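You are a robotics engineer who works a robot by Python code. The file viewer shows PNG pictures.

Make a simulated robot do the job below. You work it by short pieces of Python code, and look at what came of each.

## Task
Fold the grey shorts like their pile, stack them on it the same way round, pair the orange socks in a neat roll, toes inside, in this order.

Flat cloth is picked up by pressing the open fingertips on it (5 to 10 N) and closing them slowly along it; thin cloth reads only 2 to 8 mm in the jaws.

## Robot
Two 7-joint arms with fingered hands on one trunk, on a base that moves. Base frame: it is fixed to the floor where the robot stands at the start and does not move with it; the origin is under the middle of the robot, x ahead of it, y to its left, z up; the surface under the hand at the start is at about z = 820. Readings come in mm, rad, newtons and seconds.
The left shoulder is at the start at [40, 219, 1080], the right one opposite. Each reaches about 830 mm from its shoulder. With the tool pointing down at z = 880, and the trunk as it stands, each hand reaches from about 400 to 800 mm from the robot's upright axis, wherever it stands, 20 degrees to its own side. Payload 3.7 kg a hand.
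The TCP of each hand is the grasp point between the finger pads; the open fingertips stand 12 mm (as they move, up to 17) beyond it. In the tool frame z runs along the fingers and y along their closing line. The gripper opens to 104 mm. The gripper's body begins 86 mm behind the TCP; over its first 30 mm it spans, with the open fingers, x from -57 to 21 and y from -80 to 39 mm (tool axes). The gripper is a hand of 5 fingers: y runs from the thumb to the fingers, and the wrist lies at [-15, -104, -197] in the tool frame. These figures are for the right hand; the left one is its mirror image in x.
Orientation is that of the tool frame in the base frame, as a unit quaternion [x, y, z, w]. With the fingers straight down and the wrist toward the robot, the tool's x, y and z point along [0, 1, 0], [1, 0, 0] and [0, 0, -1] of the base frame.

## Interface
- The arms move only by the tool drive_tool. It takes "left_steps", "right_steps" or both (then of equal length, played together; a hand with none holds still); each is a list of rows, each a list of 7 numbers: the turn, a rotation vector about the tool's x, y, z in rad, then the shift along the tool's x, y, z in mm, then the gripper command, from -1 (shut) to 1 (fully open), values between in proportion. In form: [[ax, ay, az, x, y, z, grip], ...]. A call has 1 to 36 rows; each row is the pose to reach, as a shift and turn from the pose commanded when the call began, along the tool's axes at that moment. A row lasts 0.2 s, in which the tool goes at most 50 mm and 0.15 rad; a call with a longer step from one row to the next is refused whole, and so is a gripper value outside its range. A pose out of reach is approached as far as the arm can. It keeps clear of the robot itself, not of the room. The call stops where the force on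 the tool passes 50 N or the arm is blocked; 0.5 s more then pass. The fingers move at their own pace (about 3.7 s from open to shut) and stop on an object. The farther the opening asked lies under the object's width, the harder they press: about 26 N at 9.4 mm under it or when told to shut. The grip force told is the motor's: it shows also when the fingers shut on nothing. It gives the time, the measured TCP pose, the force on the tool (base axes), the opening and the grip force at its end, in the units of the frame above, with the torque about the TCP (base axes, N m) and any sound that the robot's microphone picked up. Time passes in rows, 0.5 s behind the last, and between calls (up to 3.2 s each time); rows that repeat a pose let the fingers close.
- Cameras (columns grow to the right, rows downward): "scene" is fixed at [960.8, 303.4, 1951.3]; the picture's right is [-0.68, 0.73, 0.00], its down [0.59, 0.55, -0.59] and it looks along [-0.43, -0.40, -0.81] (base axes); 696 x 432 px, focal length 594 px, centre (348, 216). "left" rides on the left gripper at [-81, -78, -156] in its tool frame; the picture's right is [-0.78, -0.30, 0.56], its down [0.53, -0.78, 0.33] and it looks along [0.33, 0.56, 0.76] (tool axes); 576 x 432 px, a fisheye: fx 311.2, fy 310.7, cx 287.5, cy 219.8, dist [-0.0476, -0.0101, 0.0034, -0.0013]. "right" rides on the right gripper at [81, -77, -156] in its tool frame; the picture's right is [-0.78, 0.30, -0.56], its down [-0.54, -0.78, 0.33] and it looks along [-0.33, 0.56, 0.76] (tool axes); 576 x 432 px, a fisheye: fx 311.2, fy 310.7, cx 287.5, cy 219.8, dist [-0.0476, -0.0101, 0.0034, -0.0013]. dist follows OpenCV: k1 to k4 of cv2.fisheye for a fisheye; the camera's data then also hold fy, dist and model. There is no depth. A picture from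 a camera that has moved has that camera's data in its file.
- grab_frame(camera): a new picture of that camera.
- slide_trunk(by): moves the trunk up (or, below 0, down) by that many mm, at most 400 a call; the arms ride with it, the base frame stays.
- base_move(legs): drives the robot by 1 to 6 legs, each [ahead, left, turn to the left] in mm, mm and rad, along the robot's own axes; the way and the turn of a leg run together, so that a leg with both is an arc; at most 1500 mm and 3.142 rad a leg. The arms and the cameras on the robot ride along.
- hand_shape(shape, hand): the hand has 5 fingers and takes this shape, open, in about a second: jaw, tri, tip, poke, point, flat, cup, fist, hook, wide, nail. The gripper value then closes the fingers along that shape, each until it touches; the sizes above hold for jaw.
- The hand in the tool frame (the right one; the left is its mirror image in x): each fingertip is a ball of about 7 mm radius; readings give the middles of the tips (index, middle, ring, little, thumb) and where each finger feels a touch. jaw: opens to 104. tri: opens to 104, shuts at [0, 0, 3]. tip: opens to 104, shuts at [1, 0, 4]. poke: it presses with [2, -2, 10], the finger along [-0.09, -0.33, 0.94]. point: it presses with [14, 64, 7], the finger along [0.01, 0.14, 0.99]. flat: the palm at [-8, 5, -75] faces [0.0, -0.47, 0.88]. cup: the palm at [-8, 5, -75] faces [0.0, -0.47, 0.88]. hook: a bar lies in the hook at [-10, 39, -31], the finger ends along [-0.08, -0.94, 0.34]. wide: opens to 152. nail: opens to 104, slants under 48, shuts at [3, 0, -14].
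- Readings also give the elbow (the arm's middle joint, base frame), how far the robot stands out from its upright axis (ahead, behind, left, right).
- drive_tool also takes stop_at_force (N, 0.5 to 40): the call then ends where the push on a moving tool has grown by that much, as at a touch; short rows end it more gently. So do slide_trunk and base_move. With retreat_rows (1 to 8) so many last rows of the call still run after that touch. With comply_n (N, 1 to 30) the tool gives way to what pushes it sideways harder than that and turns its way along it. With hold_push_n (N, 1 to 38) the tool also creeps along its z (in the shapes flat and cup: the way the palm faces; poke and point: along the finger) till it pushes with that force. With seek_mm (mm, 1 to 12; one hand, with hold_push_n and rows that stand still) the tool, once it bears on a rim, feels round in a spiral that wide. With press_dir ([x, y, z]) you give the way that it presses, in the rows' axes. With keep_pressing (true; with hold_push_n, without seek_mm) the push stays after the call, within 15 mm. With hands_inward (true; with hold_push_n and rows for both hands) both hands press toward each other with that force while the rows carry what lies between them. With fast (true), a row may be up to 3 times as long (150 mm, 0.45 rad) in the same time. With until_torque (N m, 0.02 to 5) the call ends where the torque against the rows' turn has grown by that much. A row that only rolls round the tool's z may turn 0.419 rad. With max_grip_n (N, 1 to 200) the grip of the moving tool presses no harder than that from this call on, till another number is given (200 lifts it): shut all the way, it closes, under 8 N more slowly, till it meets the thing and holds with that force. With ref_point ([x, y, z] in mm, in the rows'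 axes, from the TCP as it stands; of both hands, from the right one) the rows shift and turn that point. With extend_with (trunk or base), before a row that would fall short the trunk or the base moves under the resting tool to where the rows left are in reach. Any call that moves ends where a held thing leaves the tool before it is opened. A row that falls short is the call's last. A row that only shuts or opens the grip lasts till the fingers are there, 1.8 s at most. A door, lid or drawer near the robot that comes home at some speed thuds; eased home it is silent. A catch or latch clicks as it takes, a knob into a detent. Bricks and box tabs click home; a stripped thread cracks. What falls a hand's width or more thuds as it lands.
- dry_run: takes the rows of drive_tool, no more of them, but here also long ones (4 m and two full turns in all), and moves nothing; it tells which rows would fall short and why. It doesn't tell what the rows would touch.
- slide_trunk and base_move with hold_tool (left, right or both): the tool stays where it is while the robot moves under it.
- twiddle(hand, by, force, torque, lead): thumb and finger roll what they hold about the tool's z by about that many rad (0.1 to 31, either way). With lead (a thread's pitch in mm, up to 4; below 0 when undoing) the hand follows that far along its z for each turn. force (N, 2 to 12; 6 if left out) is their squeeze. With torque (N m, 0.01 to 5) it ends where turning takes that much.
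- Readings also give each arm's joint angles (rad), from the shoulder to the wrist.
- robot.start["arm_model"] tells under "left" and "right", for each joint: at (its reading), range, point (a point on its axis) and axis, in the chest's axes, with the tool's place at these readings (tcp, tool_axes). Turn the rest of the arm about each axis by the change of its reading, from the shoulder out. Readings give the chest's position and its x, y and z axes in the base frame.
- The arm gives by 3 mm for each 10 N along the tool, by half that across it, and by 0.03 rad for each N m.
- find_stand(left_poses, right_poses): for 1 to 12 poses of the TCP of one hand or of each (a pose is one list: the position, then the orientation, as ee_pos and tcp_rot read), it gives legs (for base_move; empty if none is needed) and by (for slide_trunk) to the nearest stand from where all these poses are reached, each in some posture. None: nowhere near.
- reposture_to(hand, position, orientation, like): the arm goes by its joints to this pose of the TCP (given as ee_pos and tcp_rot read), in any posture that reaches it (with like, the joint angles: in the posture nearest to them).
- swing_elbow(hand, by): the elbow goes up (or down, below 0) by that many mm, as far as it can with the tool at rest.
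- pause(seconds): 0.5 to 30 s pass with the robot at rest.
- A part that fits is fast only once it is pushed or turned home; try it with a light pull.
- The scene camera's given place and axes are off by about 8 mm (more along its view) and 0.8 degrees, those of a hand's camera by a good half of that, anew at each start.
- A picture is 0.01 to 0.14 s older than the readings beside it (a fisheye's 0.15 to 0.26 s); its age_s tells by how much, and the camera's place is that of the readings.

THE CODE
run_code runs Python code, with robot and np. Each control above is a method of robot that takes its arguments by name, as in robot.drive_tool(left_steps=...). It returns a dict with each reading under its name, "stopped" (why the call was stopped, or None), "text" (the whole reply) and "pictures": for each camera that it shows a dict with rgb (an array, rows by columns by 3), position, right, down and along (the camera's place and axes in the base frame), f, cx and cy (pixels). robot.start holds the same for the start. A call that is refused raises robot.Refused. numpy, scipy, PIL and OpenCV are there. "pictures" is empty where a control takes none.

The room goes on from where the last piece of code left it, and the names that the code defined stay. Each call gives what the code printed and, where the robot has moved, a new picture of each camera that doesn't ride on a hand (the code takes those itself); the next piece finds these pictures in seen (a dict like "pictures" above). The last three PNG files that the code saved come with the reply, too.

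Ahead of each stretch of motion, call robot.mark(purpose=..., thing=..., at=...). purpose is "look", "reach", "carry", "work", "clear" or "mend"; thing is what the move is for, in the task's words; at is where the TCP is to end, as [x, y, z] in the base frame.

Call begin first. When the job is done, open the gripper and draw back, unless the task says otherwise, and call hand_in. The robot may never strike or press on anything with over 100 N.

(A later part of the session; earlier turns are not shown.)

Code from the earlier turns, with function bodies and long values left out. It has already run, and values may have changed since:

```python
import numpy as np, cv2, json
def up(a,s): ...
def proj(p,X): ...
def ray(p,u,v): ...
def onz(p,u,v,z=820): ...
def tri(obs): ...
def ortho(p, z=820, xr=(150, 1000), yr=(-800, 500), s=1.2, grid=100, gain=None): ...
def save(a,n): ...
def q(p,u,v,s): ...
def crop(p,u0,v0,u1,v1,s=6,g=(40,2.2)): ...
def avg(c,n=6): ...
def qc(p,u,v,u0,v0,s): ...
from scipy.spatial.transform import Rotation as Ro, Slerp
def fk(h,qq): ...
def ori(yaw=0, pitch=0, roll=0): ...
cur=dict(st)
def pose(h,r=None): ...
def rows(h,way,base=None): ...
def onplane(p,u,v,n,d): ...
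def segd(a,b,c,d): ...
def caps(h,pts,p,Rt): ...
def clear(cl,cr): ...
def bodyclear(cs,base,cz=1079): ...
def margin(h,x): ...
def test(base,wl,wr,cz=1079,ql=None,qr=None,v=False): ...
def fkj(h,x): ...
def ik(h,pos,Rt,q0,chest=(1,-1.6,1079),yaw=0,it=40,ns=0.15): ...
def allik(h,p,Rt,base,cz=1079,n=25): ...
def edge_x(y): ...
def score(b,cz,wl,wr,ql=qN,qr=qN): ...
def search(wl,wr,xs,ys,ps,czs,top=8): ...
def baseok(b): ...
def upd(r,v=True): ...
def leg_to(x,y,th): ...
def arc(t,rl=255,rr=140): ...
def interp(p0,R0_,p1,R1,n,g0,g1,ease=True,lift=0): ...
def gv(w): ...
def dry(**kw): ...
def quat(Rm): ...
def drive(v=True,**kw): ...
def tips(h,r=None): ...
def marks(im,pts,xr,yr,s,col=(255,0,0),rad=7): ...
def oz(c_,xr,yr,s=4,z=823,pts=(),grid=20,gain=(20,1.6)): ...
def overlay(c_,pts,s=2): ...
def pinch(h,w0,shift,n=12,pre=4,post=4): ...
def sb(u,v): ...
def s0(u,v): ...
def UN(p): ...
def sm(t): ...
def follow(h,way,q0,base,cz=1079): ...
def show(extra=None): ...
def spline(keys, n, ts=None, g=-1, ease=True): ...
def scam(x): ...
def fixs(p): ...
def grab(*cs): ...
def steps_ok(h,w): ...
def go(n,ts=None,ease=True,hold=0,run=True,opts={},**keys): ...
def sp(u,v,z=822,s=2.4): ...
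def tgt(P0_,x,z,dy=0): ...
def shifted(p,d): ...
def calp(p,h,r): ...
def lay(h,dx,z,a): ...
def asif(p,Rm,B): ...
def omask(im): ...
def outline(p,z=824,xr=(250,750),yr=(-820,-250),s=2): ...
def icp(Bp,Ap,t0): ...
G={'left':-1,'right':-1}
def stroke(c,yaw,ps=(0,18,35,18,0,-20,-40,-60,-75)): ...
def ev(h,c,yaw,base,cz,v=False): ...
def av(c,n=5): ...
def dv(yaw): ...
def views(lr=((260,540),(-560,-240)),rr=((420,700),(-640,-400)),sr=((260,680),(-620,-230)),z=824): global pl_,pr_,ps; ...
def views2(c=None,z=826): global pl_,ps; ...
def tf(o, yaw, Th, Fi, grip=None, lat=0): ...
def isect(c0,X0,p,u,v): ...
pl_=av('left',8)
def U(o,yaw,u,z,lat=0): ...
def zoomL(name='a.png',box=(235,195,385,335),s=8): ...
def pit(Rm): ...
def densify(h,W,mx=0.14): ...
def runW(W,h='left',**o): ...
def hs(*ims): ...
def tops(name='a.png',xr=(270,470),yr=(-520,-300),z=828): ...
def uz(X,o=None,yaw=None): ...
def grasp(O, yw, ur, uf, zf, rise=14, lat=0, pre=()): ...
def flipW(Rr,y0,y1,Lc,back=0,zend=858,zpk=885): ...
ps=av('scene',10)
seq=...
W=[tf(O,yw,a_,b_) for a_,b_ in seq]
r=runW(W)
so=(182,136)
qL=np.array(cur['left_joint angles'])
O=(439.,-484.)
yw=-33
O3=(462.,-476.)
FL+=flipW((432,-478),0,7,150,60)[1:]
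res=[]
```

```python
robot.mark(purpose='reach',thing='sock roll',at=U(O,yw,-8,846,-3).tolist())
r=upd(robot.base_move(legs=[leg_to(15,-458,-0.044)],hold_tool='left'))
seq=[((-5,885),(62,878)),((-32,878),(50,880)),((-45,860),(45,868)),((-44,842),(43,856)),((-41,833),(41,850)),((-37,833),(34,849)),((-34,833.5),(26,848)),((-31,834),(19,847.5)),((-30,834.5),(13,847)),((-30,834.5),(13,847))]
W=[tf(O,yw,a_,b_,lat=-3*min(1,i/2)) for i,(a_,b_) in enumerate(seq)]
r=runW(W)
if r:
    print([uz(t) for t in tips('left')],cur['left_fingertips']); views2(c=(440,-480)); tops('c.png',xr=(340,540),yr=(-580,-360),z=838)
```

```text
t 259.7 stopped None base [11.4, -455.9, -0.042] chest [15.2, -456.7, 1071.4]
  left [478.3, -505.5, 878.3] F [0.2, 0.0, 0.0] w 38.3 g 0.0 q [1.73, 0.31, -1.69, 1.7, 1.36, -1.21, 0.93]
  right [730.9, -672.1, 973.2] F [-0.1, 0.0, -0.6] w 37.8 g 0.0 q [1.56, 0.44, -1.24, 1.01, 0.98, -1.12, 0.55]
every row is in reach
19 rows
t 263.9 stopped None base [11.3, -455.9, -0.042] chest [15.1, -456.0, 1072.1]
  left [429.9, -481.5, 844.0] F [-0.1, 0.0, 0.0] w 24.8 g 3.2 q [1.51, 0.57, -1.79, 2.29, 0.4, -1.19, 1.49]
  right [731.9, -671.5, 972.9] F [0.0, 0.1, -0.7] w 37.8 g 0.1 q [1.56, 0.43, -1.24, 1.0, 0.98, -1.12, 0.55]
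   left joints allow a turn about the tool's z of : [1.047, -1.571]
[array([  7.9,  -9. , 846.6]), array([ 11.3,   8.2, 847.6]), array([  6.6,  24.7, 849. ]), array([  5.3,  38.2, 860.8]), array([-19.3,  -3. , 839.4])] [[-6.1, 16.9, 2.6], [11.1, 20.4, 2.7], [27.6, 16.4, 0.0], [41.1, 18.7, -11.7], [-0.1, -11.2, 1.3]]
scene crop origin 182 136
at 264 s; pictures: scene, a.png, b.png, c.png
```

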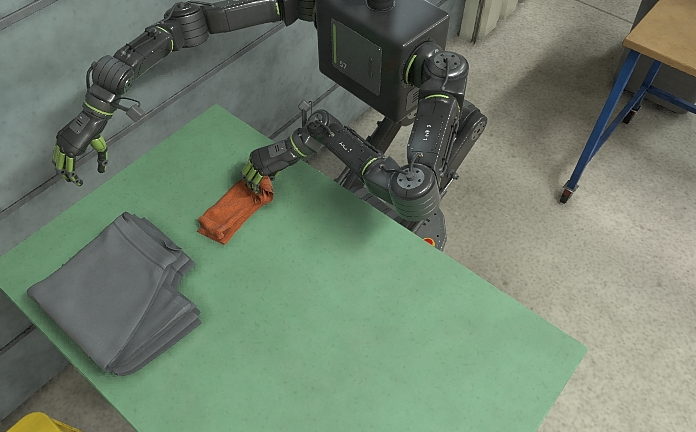

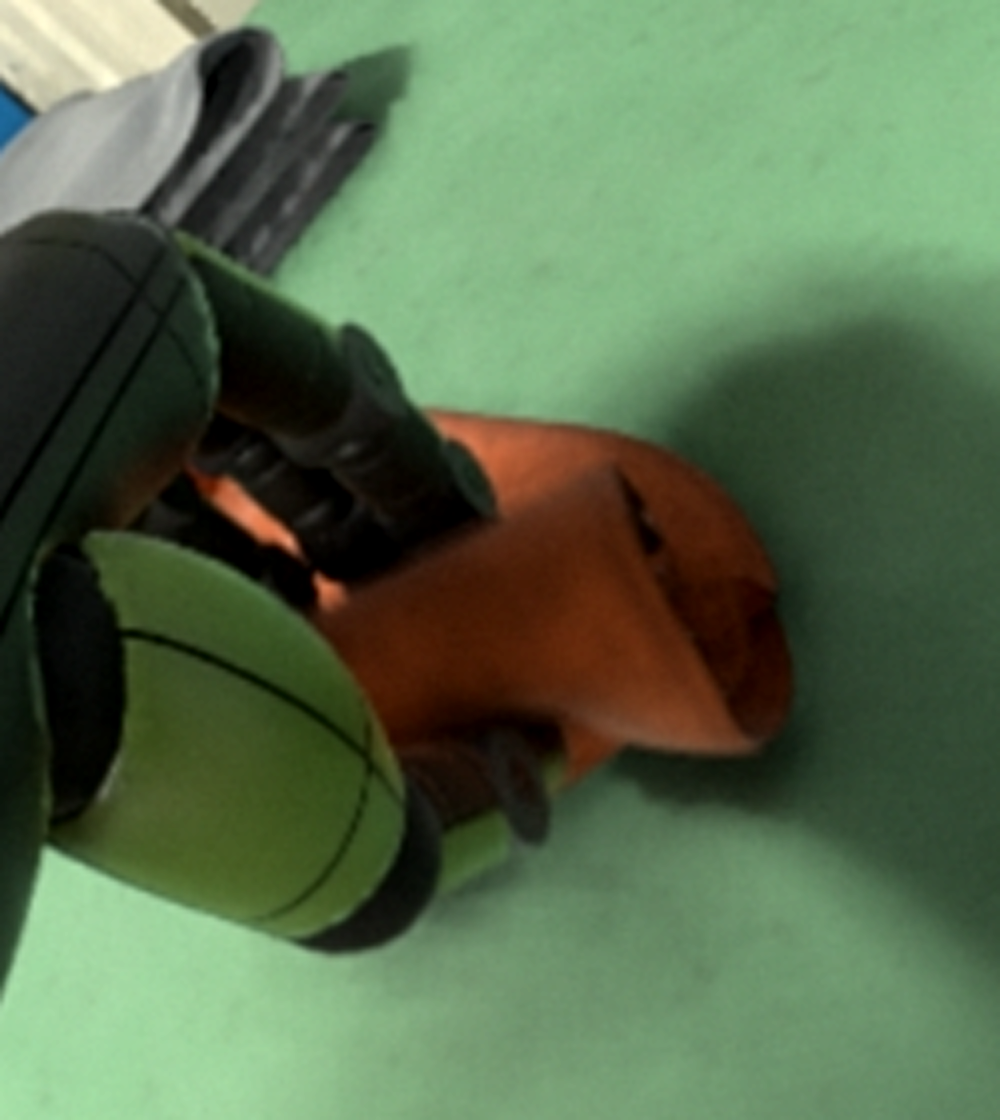

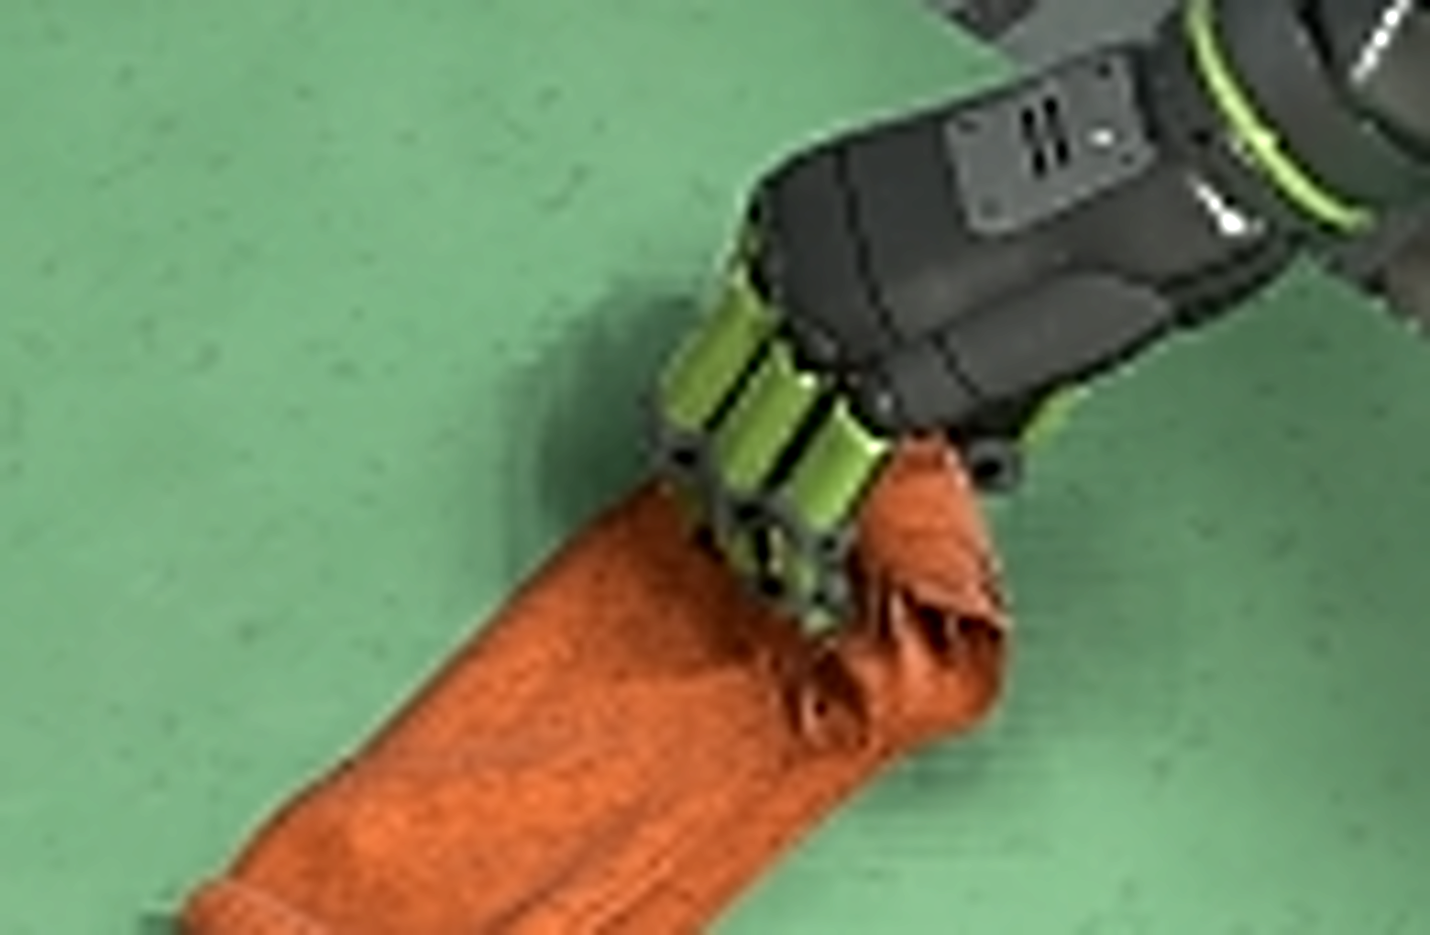

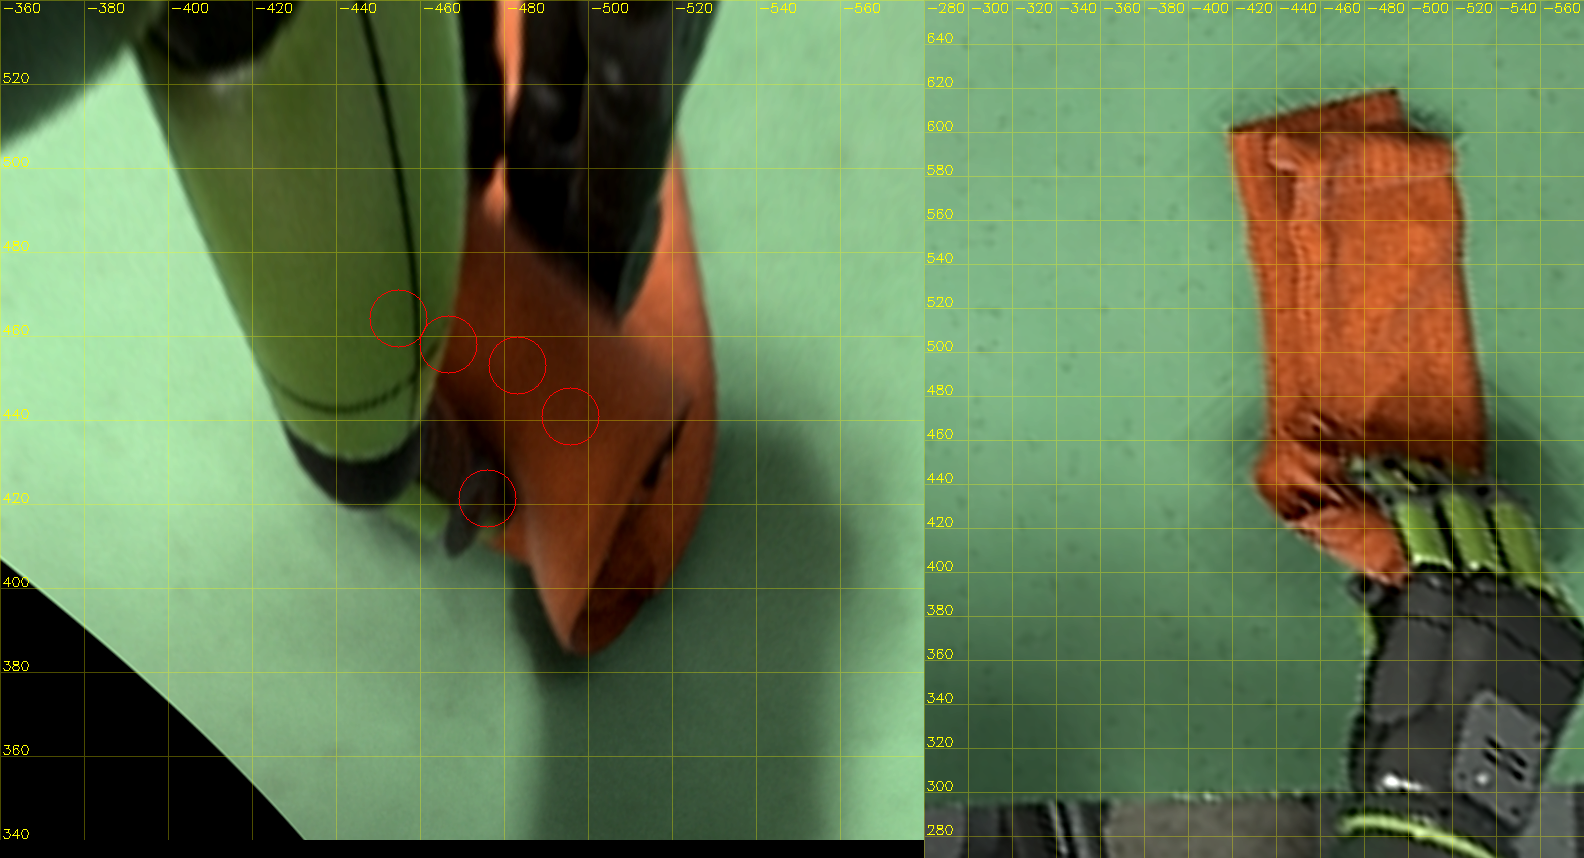

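```python
pl,Rl=pose('left'); g0=G['left']; RI=np.array([437.,-434,0])
K=[]
for a_,dz,pt,adv in ((4,10,14,1),(20,18,6,5),(37,19,-6,12)):
    v=Ro.from_euler('z',a_,degrees=True).apply(pl-RI)+RI+[0,0,dz]+dv(-33+a_)*adv
    K.append((v,ori(-33+a_,pt,0),g0))
print([k[0].round() for k in K])
robot.mark(purpose='work',thing='roll the orange socks round the heel',at=K[-1][0].tolist())
r=go(10,ts=[0,.25,.62,1],left=K)
if r:
    print(tips('left').round(),cur['left_fingertips']); views2(c=(460,-480)); tops('c.png',xr=(360,560),yr=(-580,-360),z=838)
```

```text
[array([ 434., -482.,  854.]), array([ 451., -482.,  862.]), array([ 472., -475.,  863.])]
every row is in reach
t 267.0 stopped None base [11.3, -455.9, -0.042] chest [15.4, -456.4, 1072.2]
  left [471.9, -474.9, 863.3] F [0.3, -0.6, -0.3] w 22.4 g 0.5 q [1.61, 0.32, -1.61, 1.87, 1.06, -1.59, 1.67]
  right [731.8, -671.8, 972.9] F [0.1, -0.3, -0.6] w 37.8 g 0.2 q [1.56, 0.44, -1.24, 1.01, 0.98, -1.12, 0.55]
   left joints allow a turn about the tool's z of : [3.84, -2.094]
[[ 490. -480.  857.]
 [ 491. -463.  857.]
 [ 484. -447.  861.]
 [ 486. -431.  873.]
 [ 454. -476.  863.]] [[-6.3, 18.5, 3.9], [10.6, 20.2, 4.1], [27.1, 14.5, 1.2], [42.3, 16.0, -11.9], [0.6, -17.7, 1.8]]
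scene crop origin 176 141
at 267 s; pictures: scene, a.png, b.png, c.png
```

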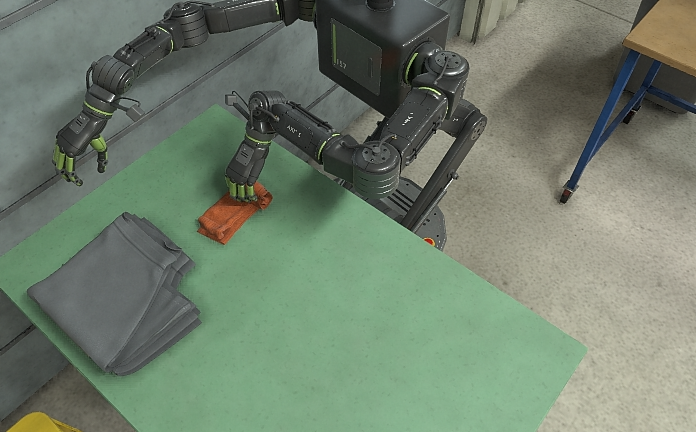

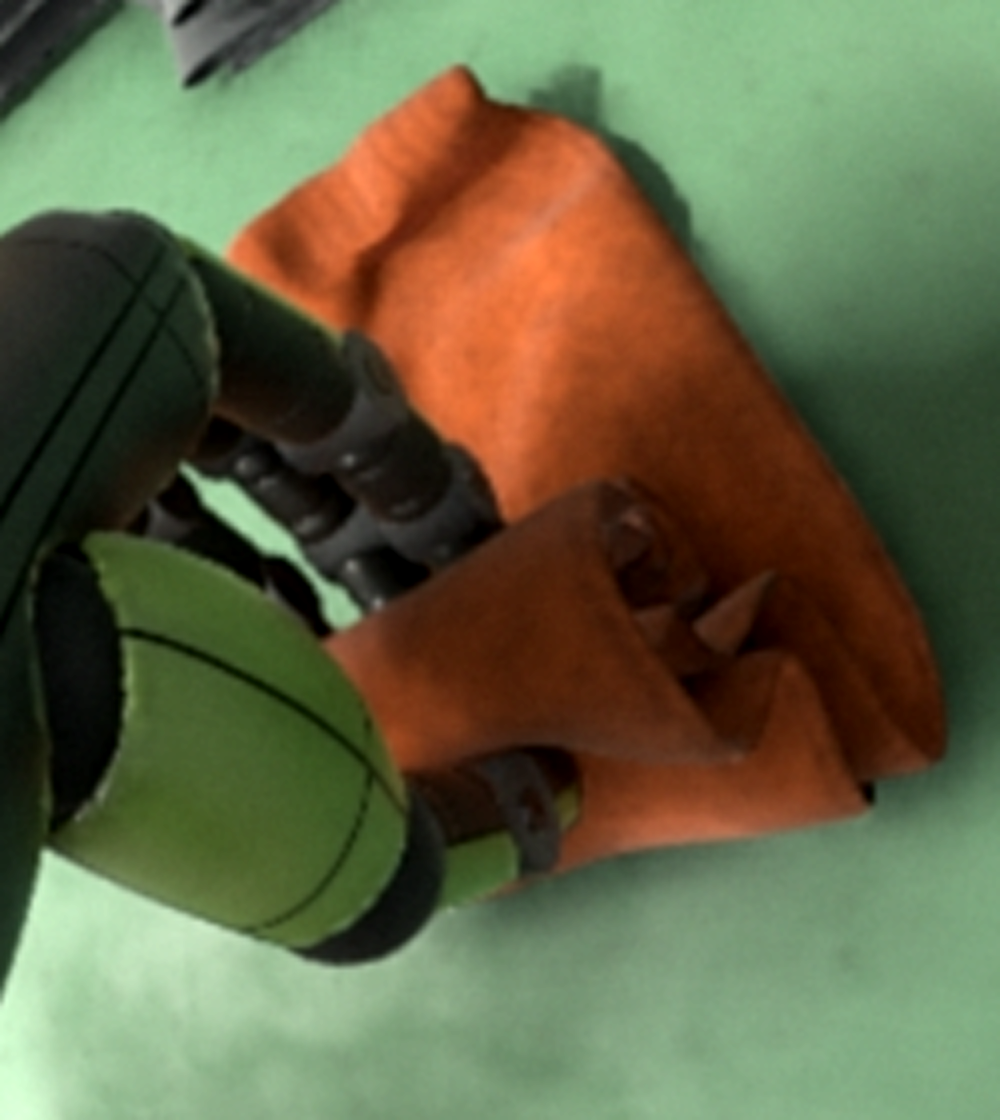

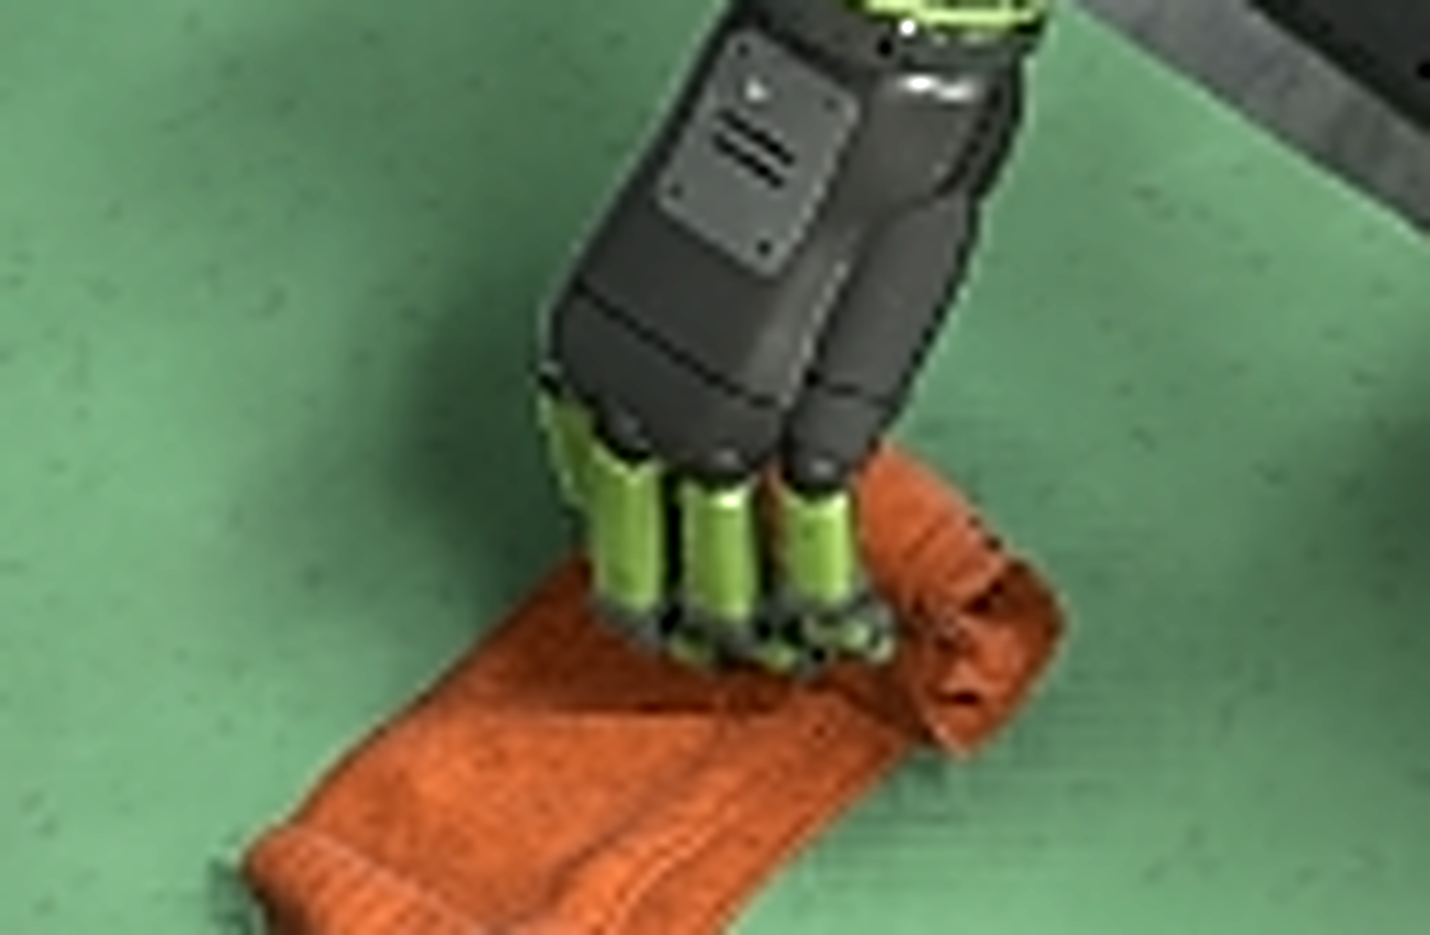

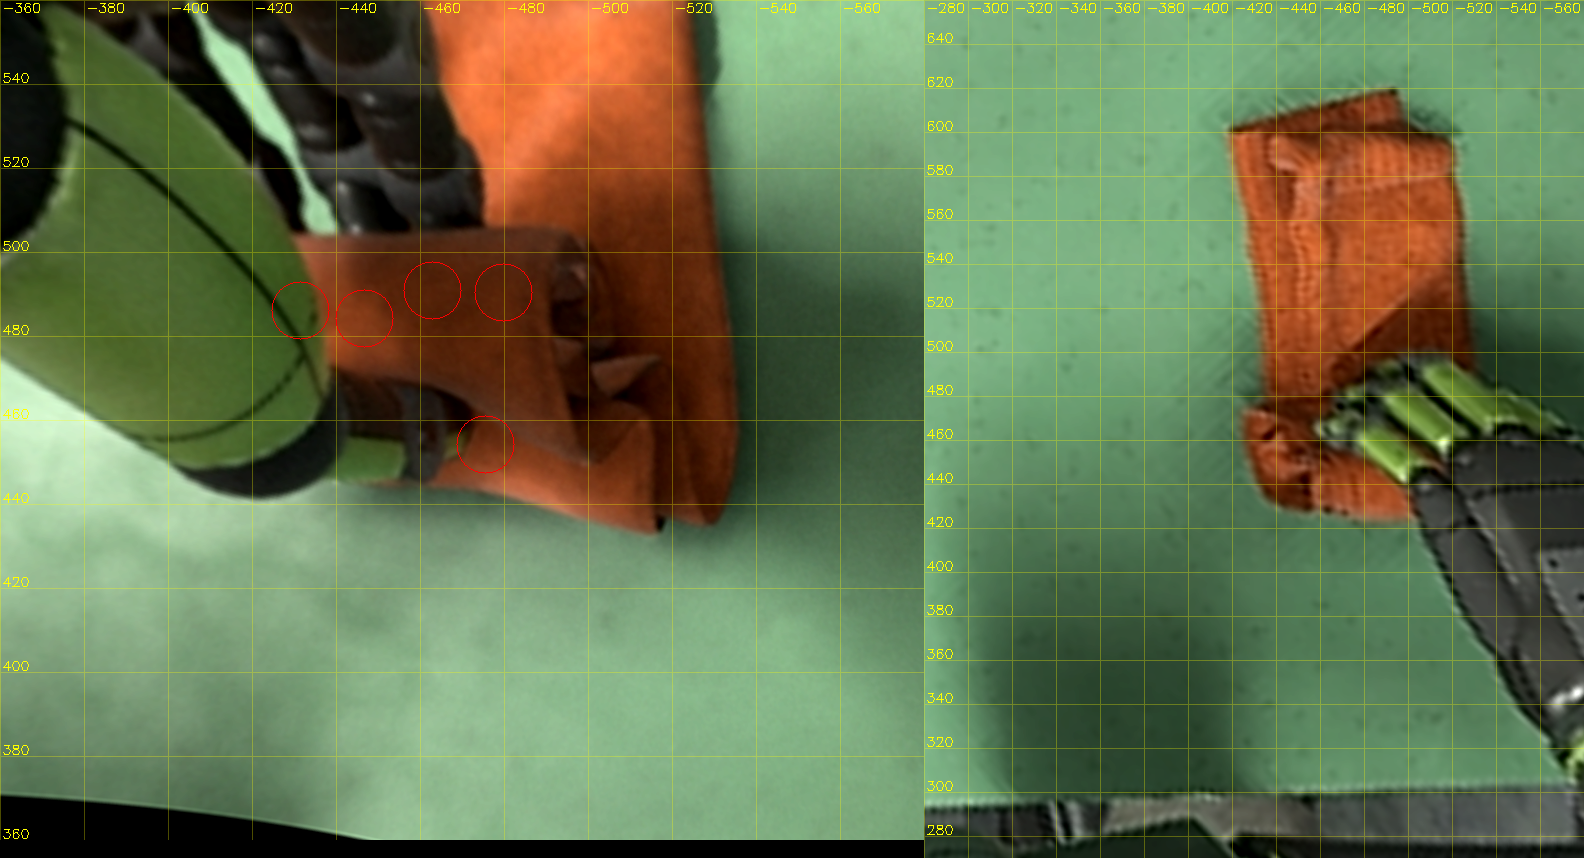

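```python
g1=gv(19)
K=[(np.array([478,-475,864.]),ori(4,-18,0),g1),(np.array([490,-475,864.]),ori(4,-38,0),g1),(np.array([503,-475,861.]),ori(4,-55,0),g1)]
robot.mark(purpose='work',thing='roll the orange socks',at=K[-1][0].tolist())
r=go(9,ts=[0,.3,.65,1],left=K)
if r:
    print(tips('left').round(),cur['left_fingertips']); views2(c=(490,-480)); tops('c.png',xr=(400,600),yr=(-580,-360),z=845)
```

```text
every row is in reach
t 269.5 stopped None base [11.3, -455.9, -0.042] chest [16.2, -457.3, 1072.1]
  left [502.8, -475.9, 860.2] F [-0.4, -0.3, -0.2] w 12.4 g 0.6 q [1.5, 0.04, -1.43, 0.78, 1.66, -1.82, 0.88]
  right [731.9, -672.3, 972.7] F [0.1, 0.0, -0.6] w 37.8 g 0.0 q [1.56, 0.44, -1.24, 1.01, 0.98, -1.12, 0.55]
   left joints allow a turn about the tool's z of : [1.396, -0.524]
[[ 508. -481.  845.]
 [ 508. -465.  845.]
 [ 506. -448.  851.]
 [ 516. -432.  857.]
 [ 492. -476.  870.]] [[-5.8, 15.1, 5.0], [10.4, 15.8, 3.6], [27.9, 10.7, 0.9], [43.1, 11.6, -11.8], [0.6, -14.0, 2.8]]
scene crop origin 166 148
at 270 s; pictures: scene, a.png, b.png, c.png
```

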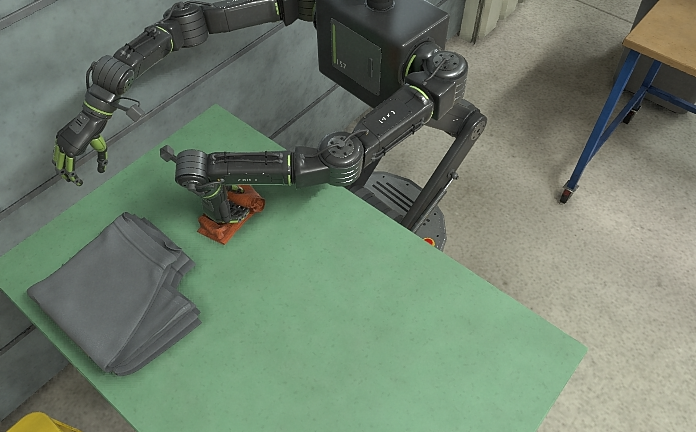

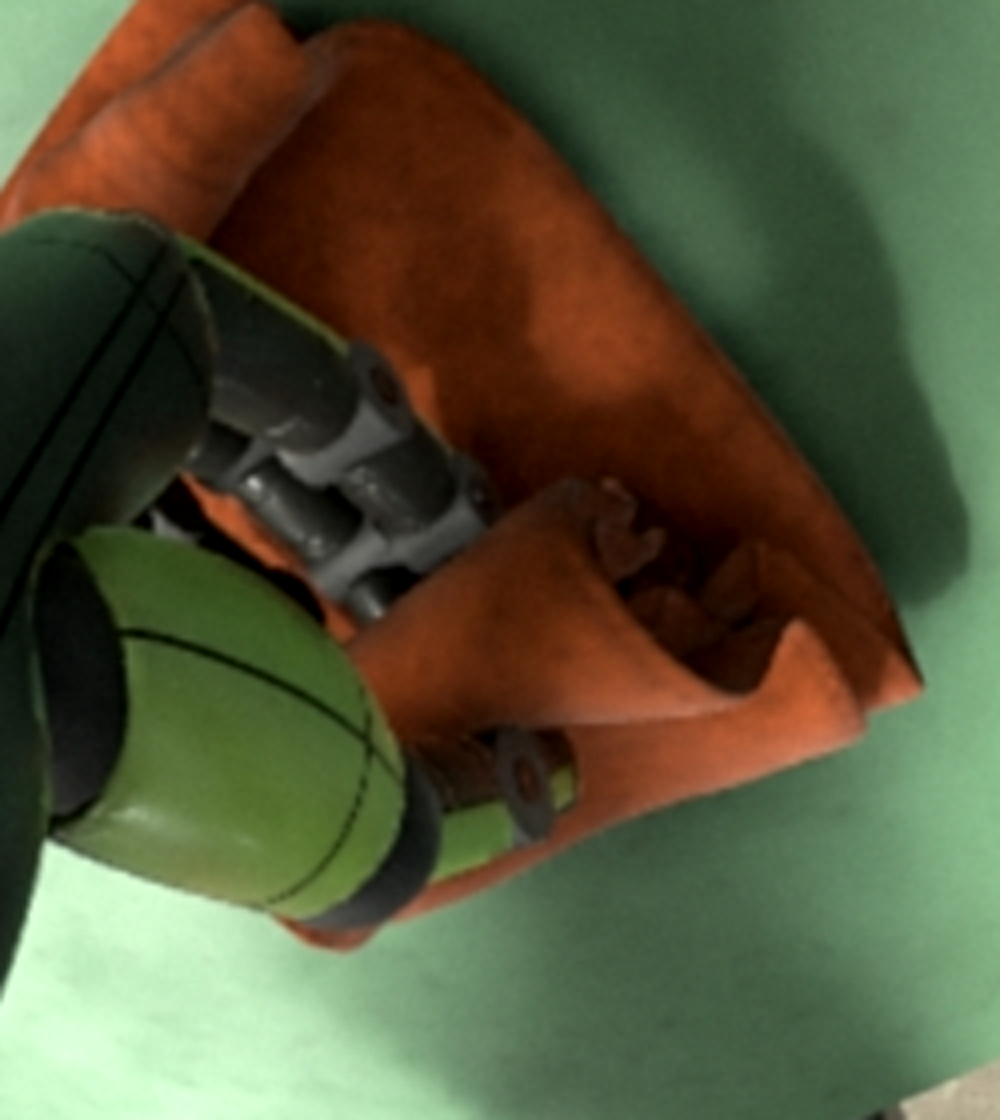

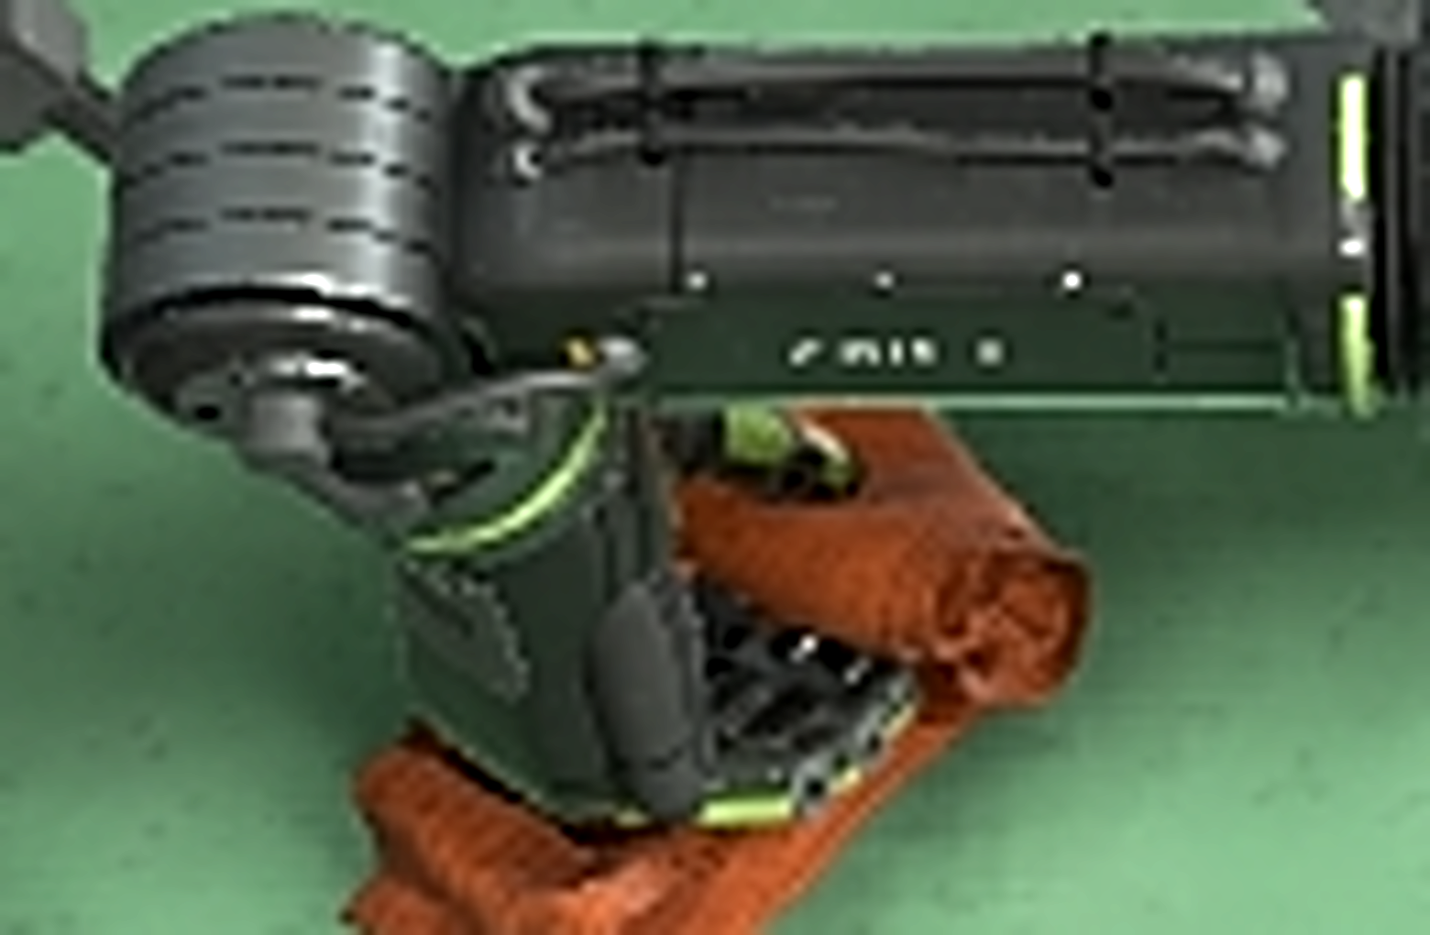

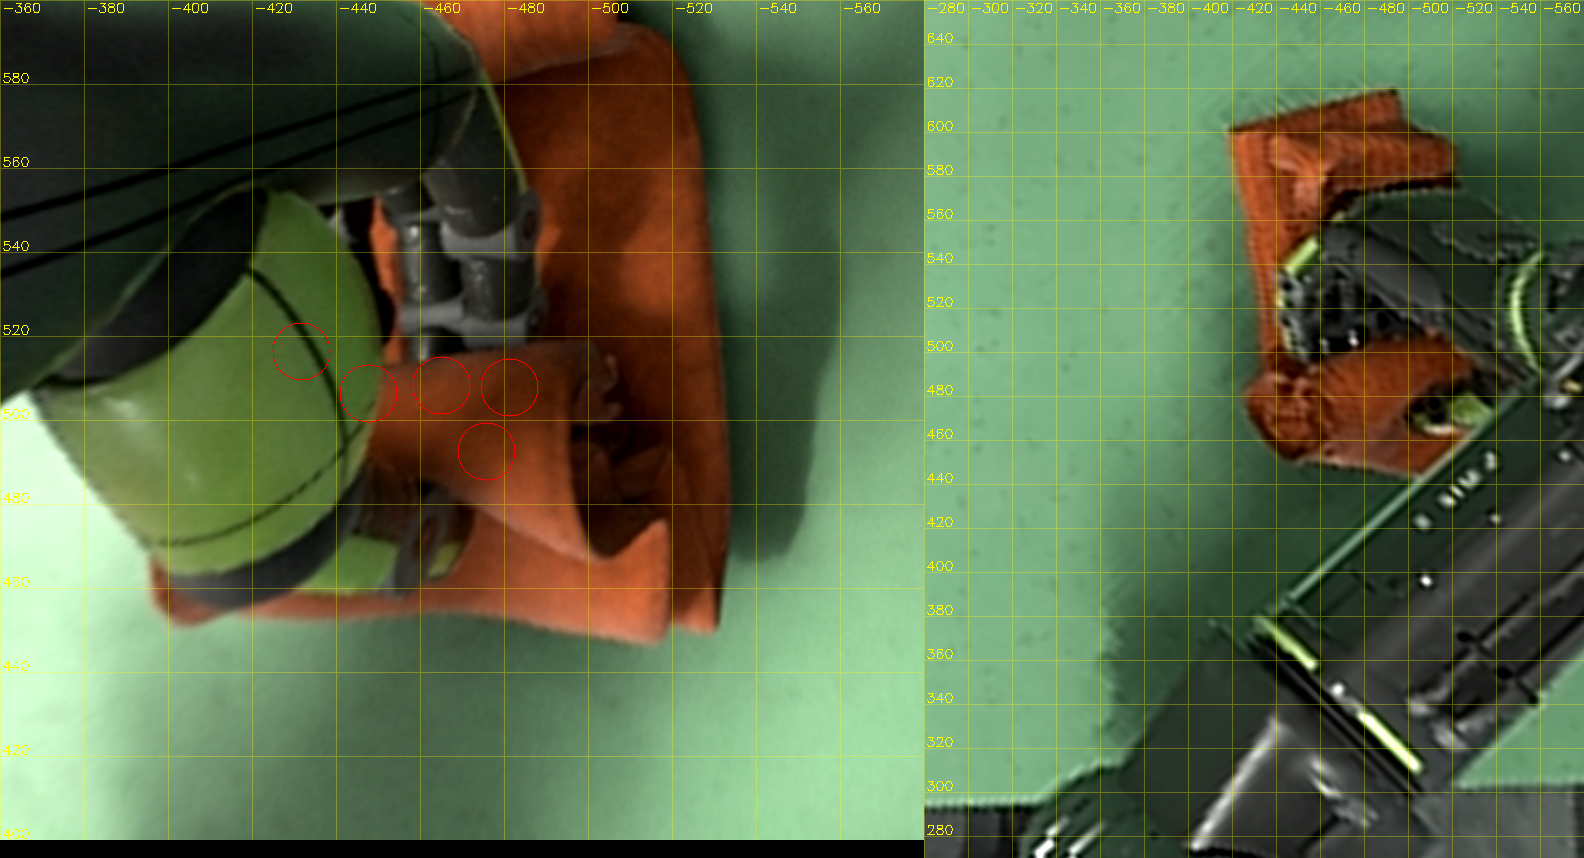

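```python
O=(500.,-476.5); yw=0
seq=[((-7,871),(13,845)),((-3,872),(22,843)),((5,872),(34,842)),((15,871),(46,844)),((26,867),(58,850)),((36,862),(69,860)),((43,858),(78,867))]
W=[tf(O,yw,a_,b_,lat=-0.6*i) for i,(a_,b_) in enumerate(seq)]
robot.mark(purpose='work',thing='roll the orange socks',at=W[-1][0].tolist())
r=runW(W)
if r:
    print(tips('left').round(),cur['left_fingertips']); views2(c=(520,-480)); tops('c.png',xr=(430,630),yr=(-580,-360),z=845)
```

```text
every row is in reach
13 rows
t 272.5 stopped None base [11.3, -455.9, -0.042] chest [15.5, -456.8, 1071.4]
  left [559.9, -479.8, 867.0] F [0.1, -0.1, -0.3] w 21.3 g 0.2 q [1.62, 0.3, -1.76, 1.81, 0.63, -1.44, 1.71]
  right [731.8, -672.0, 972.8] F [0.2, 0.0, -0.5] w 37.8 g 0.0 q [1.56, 0.43, -1.24, 1.01, 0.98, -1.12, 0.55]
   left joints allow a turn about the tool's z of : [1.047, -1.92]
[[ 579. -486.  868.]
 [ 578. -468.  869.]
 [ 578. -452.  873.]
 [ 576. -437.  884.]
 [ 542. -480.  859.]] [[-6.4, 18.5, 4.8], [11.4, 18.3, 3.7], [27.9, 18.6, -0.4], [42.4, 20.2, -11.7], [0.3, -18.9, 2.6]]
scene crop origin 157 156
at 273 s; pictures: scene, a.png, b.png, c.png
```

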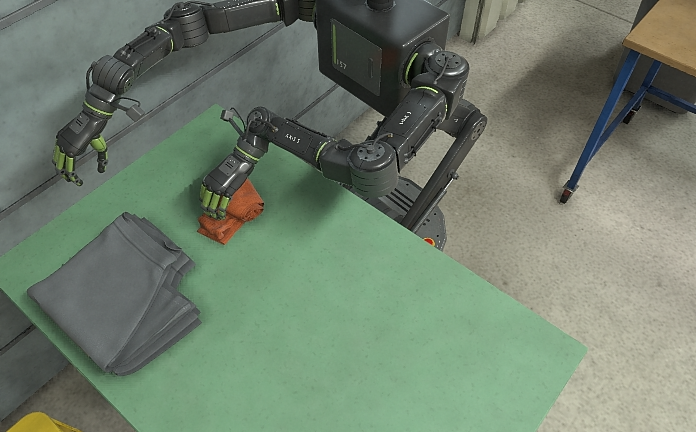

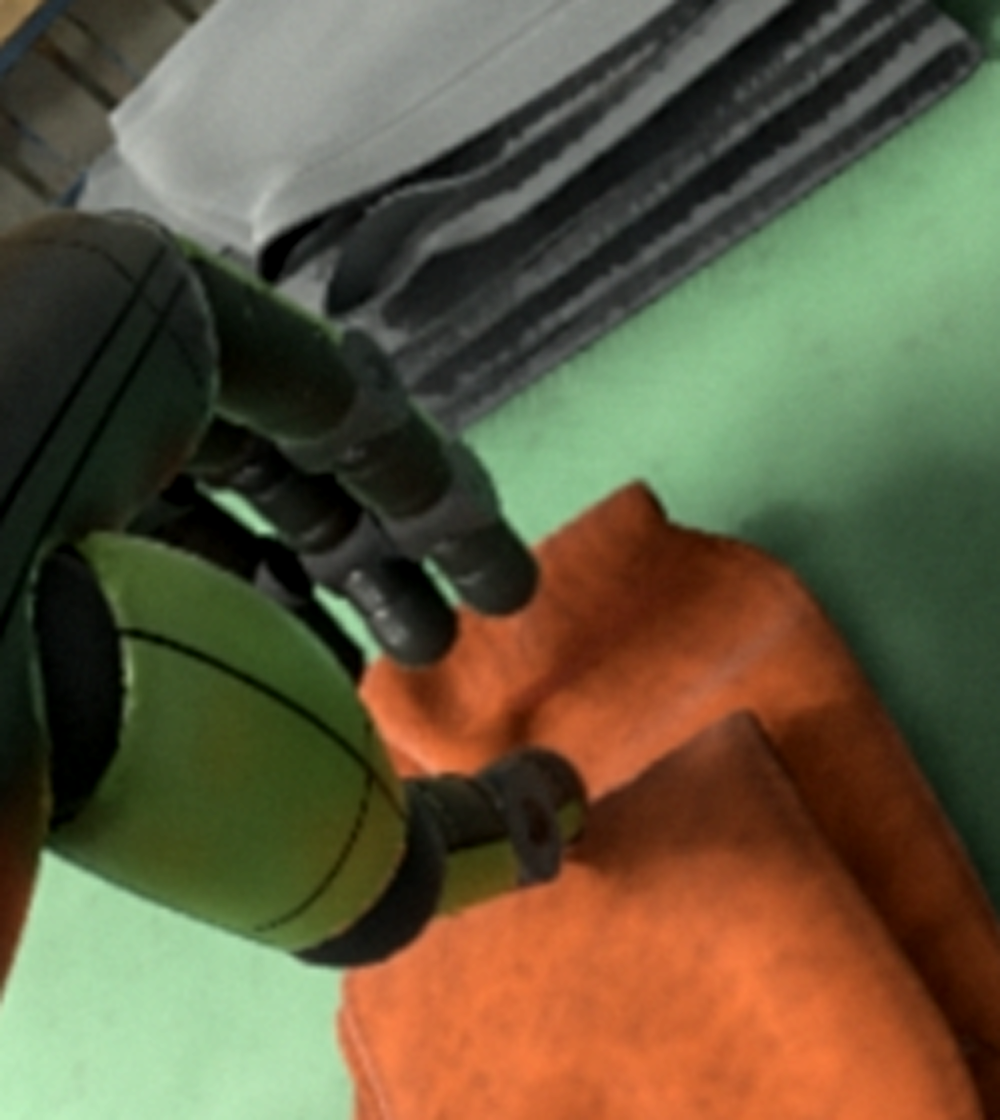

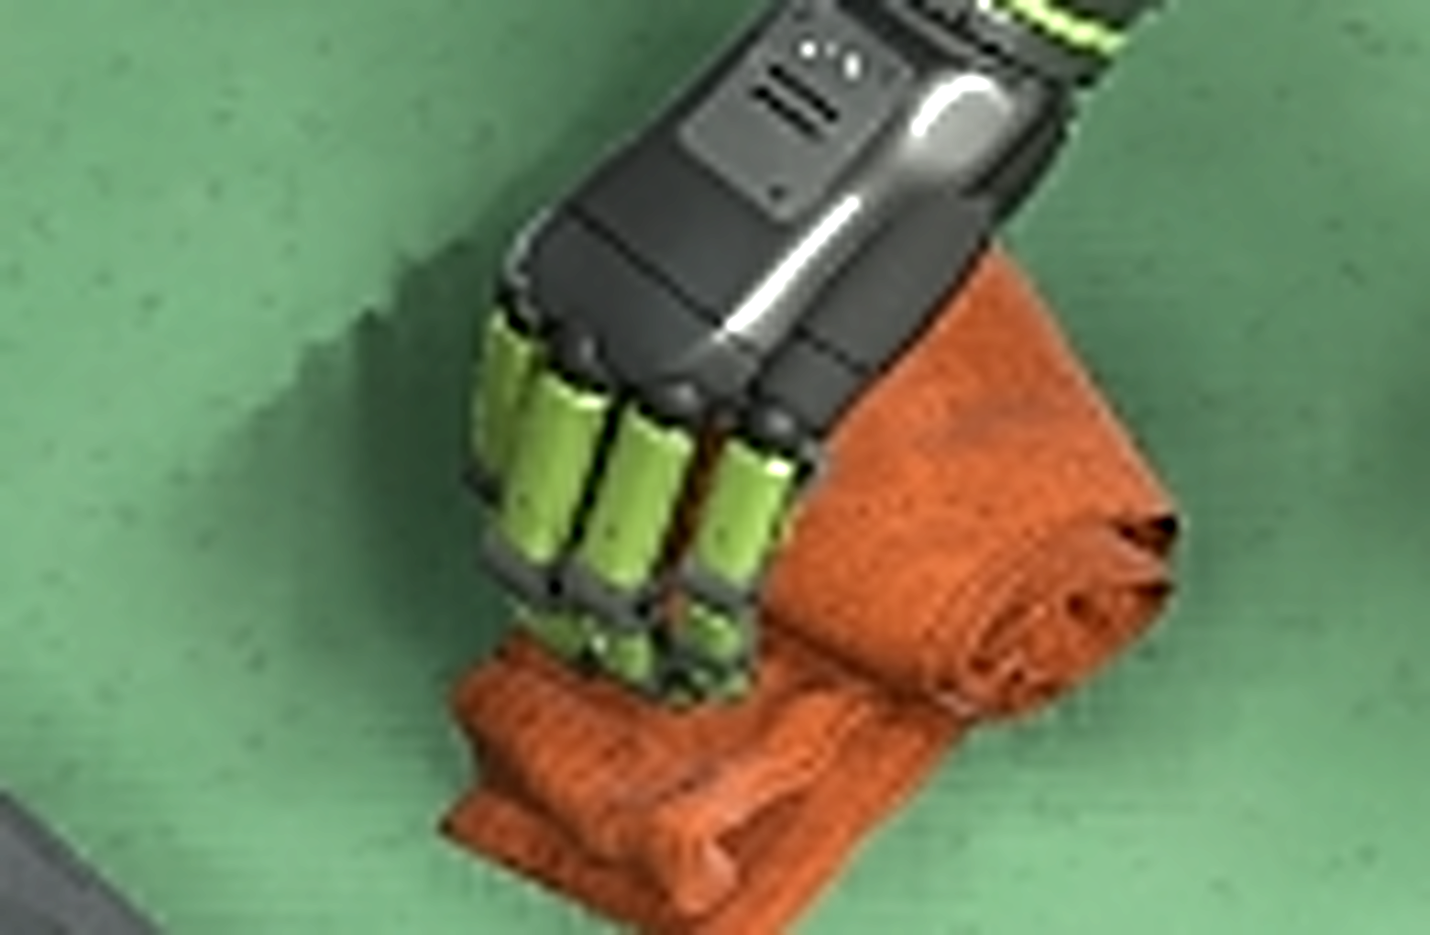

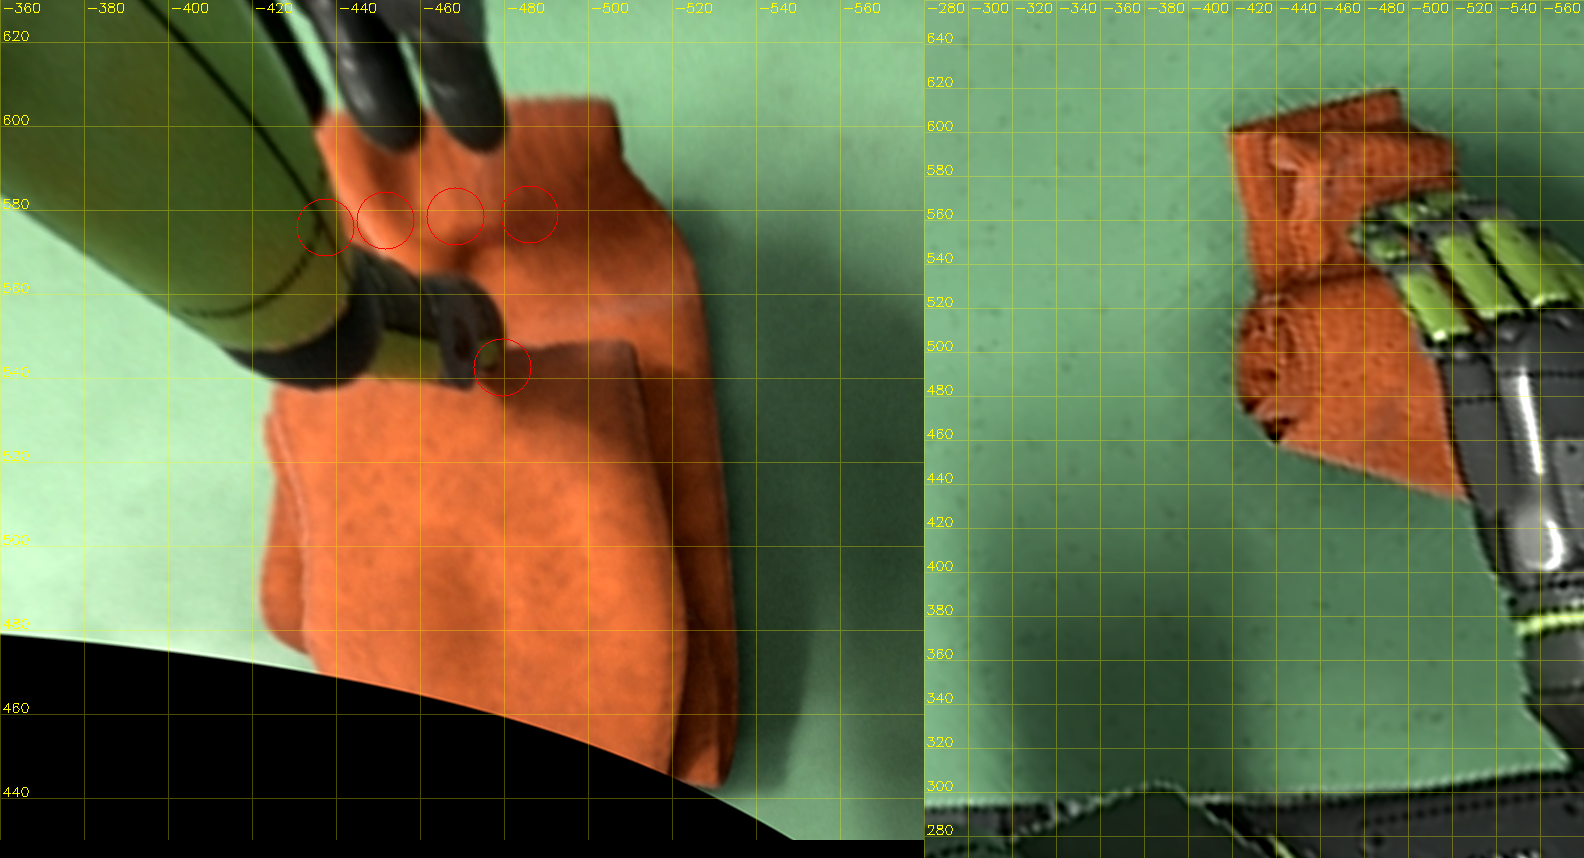

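```python
print(pose('left')); print(tips('left'))
views2(c=(520,-478))
tops('c.png',(380,720),(-620,-340),850)
```

```text
(array([ 559.9, -479.8,  867. ]), array([[-0.00319999,  0.95999616,  0.27999488],
       [ 0.999992  ,  0.00239999,  0.00319999],
       [ 0.00239999,  0.28000288, -0.95999616]]))
[[ 579.0243843  -486.14018904  867.55671177]
 [ 578.46743093 -468.34433142  868.5994268 ]
 [ 577.55465098 -451.85686337  872.65901176]
 [ 575.88030288 -437.38929924  883.98977284]
 [ 542.48309927 -479.53704225  859.21267555]]
scene crop origin 157 156
at 273 s; pictures: a.png, b.png, c.png
```

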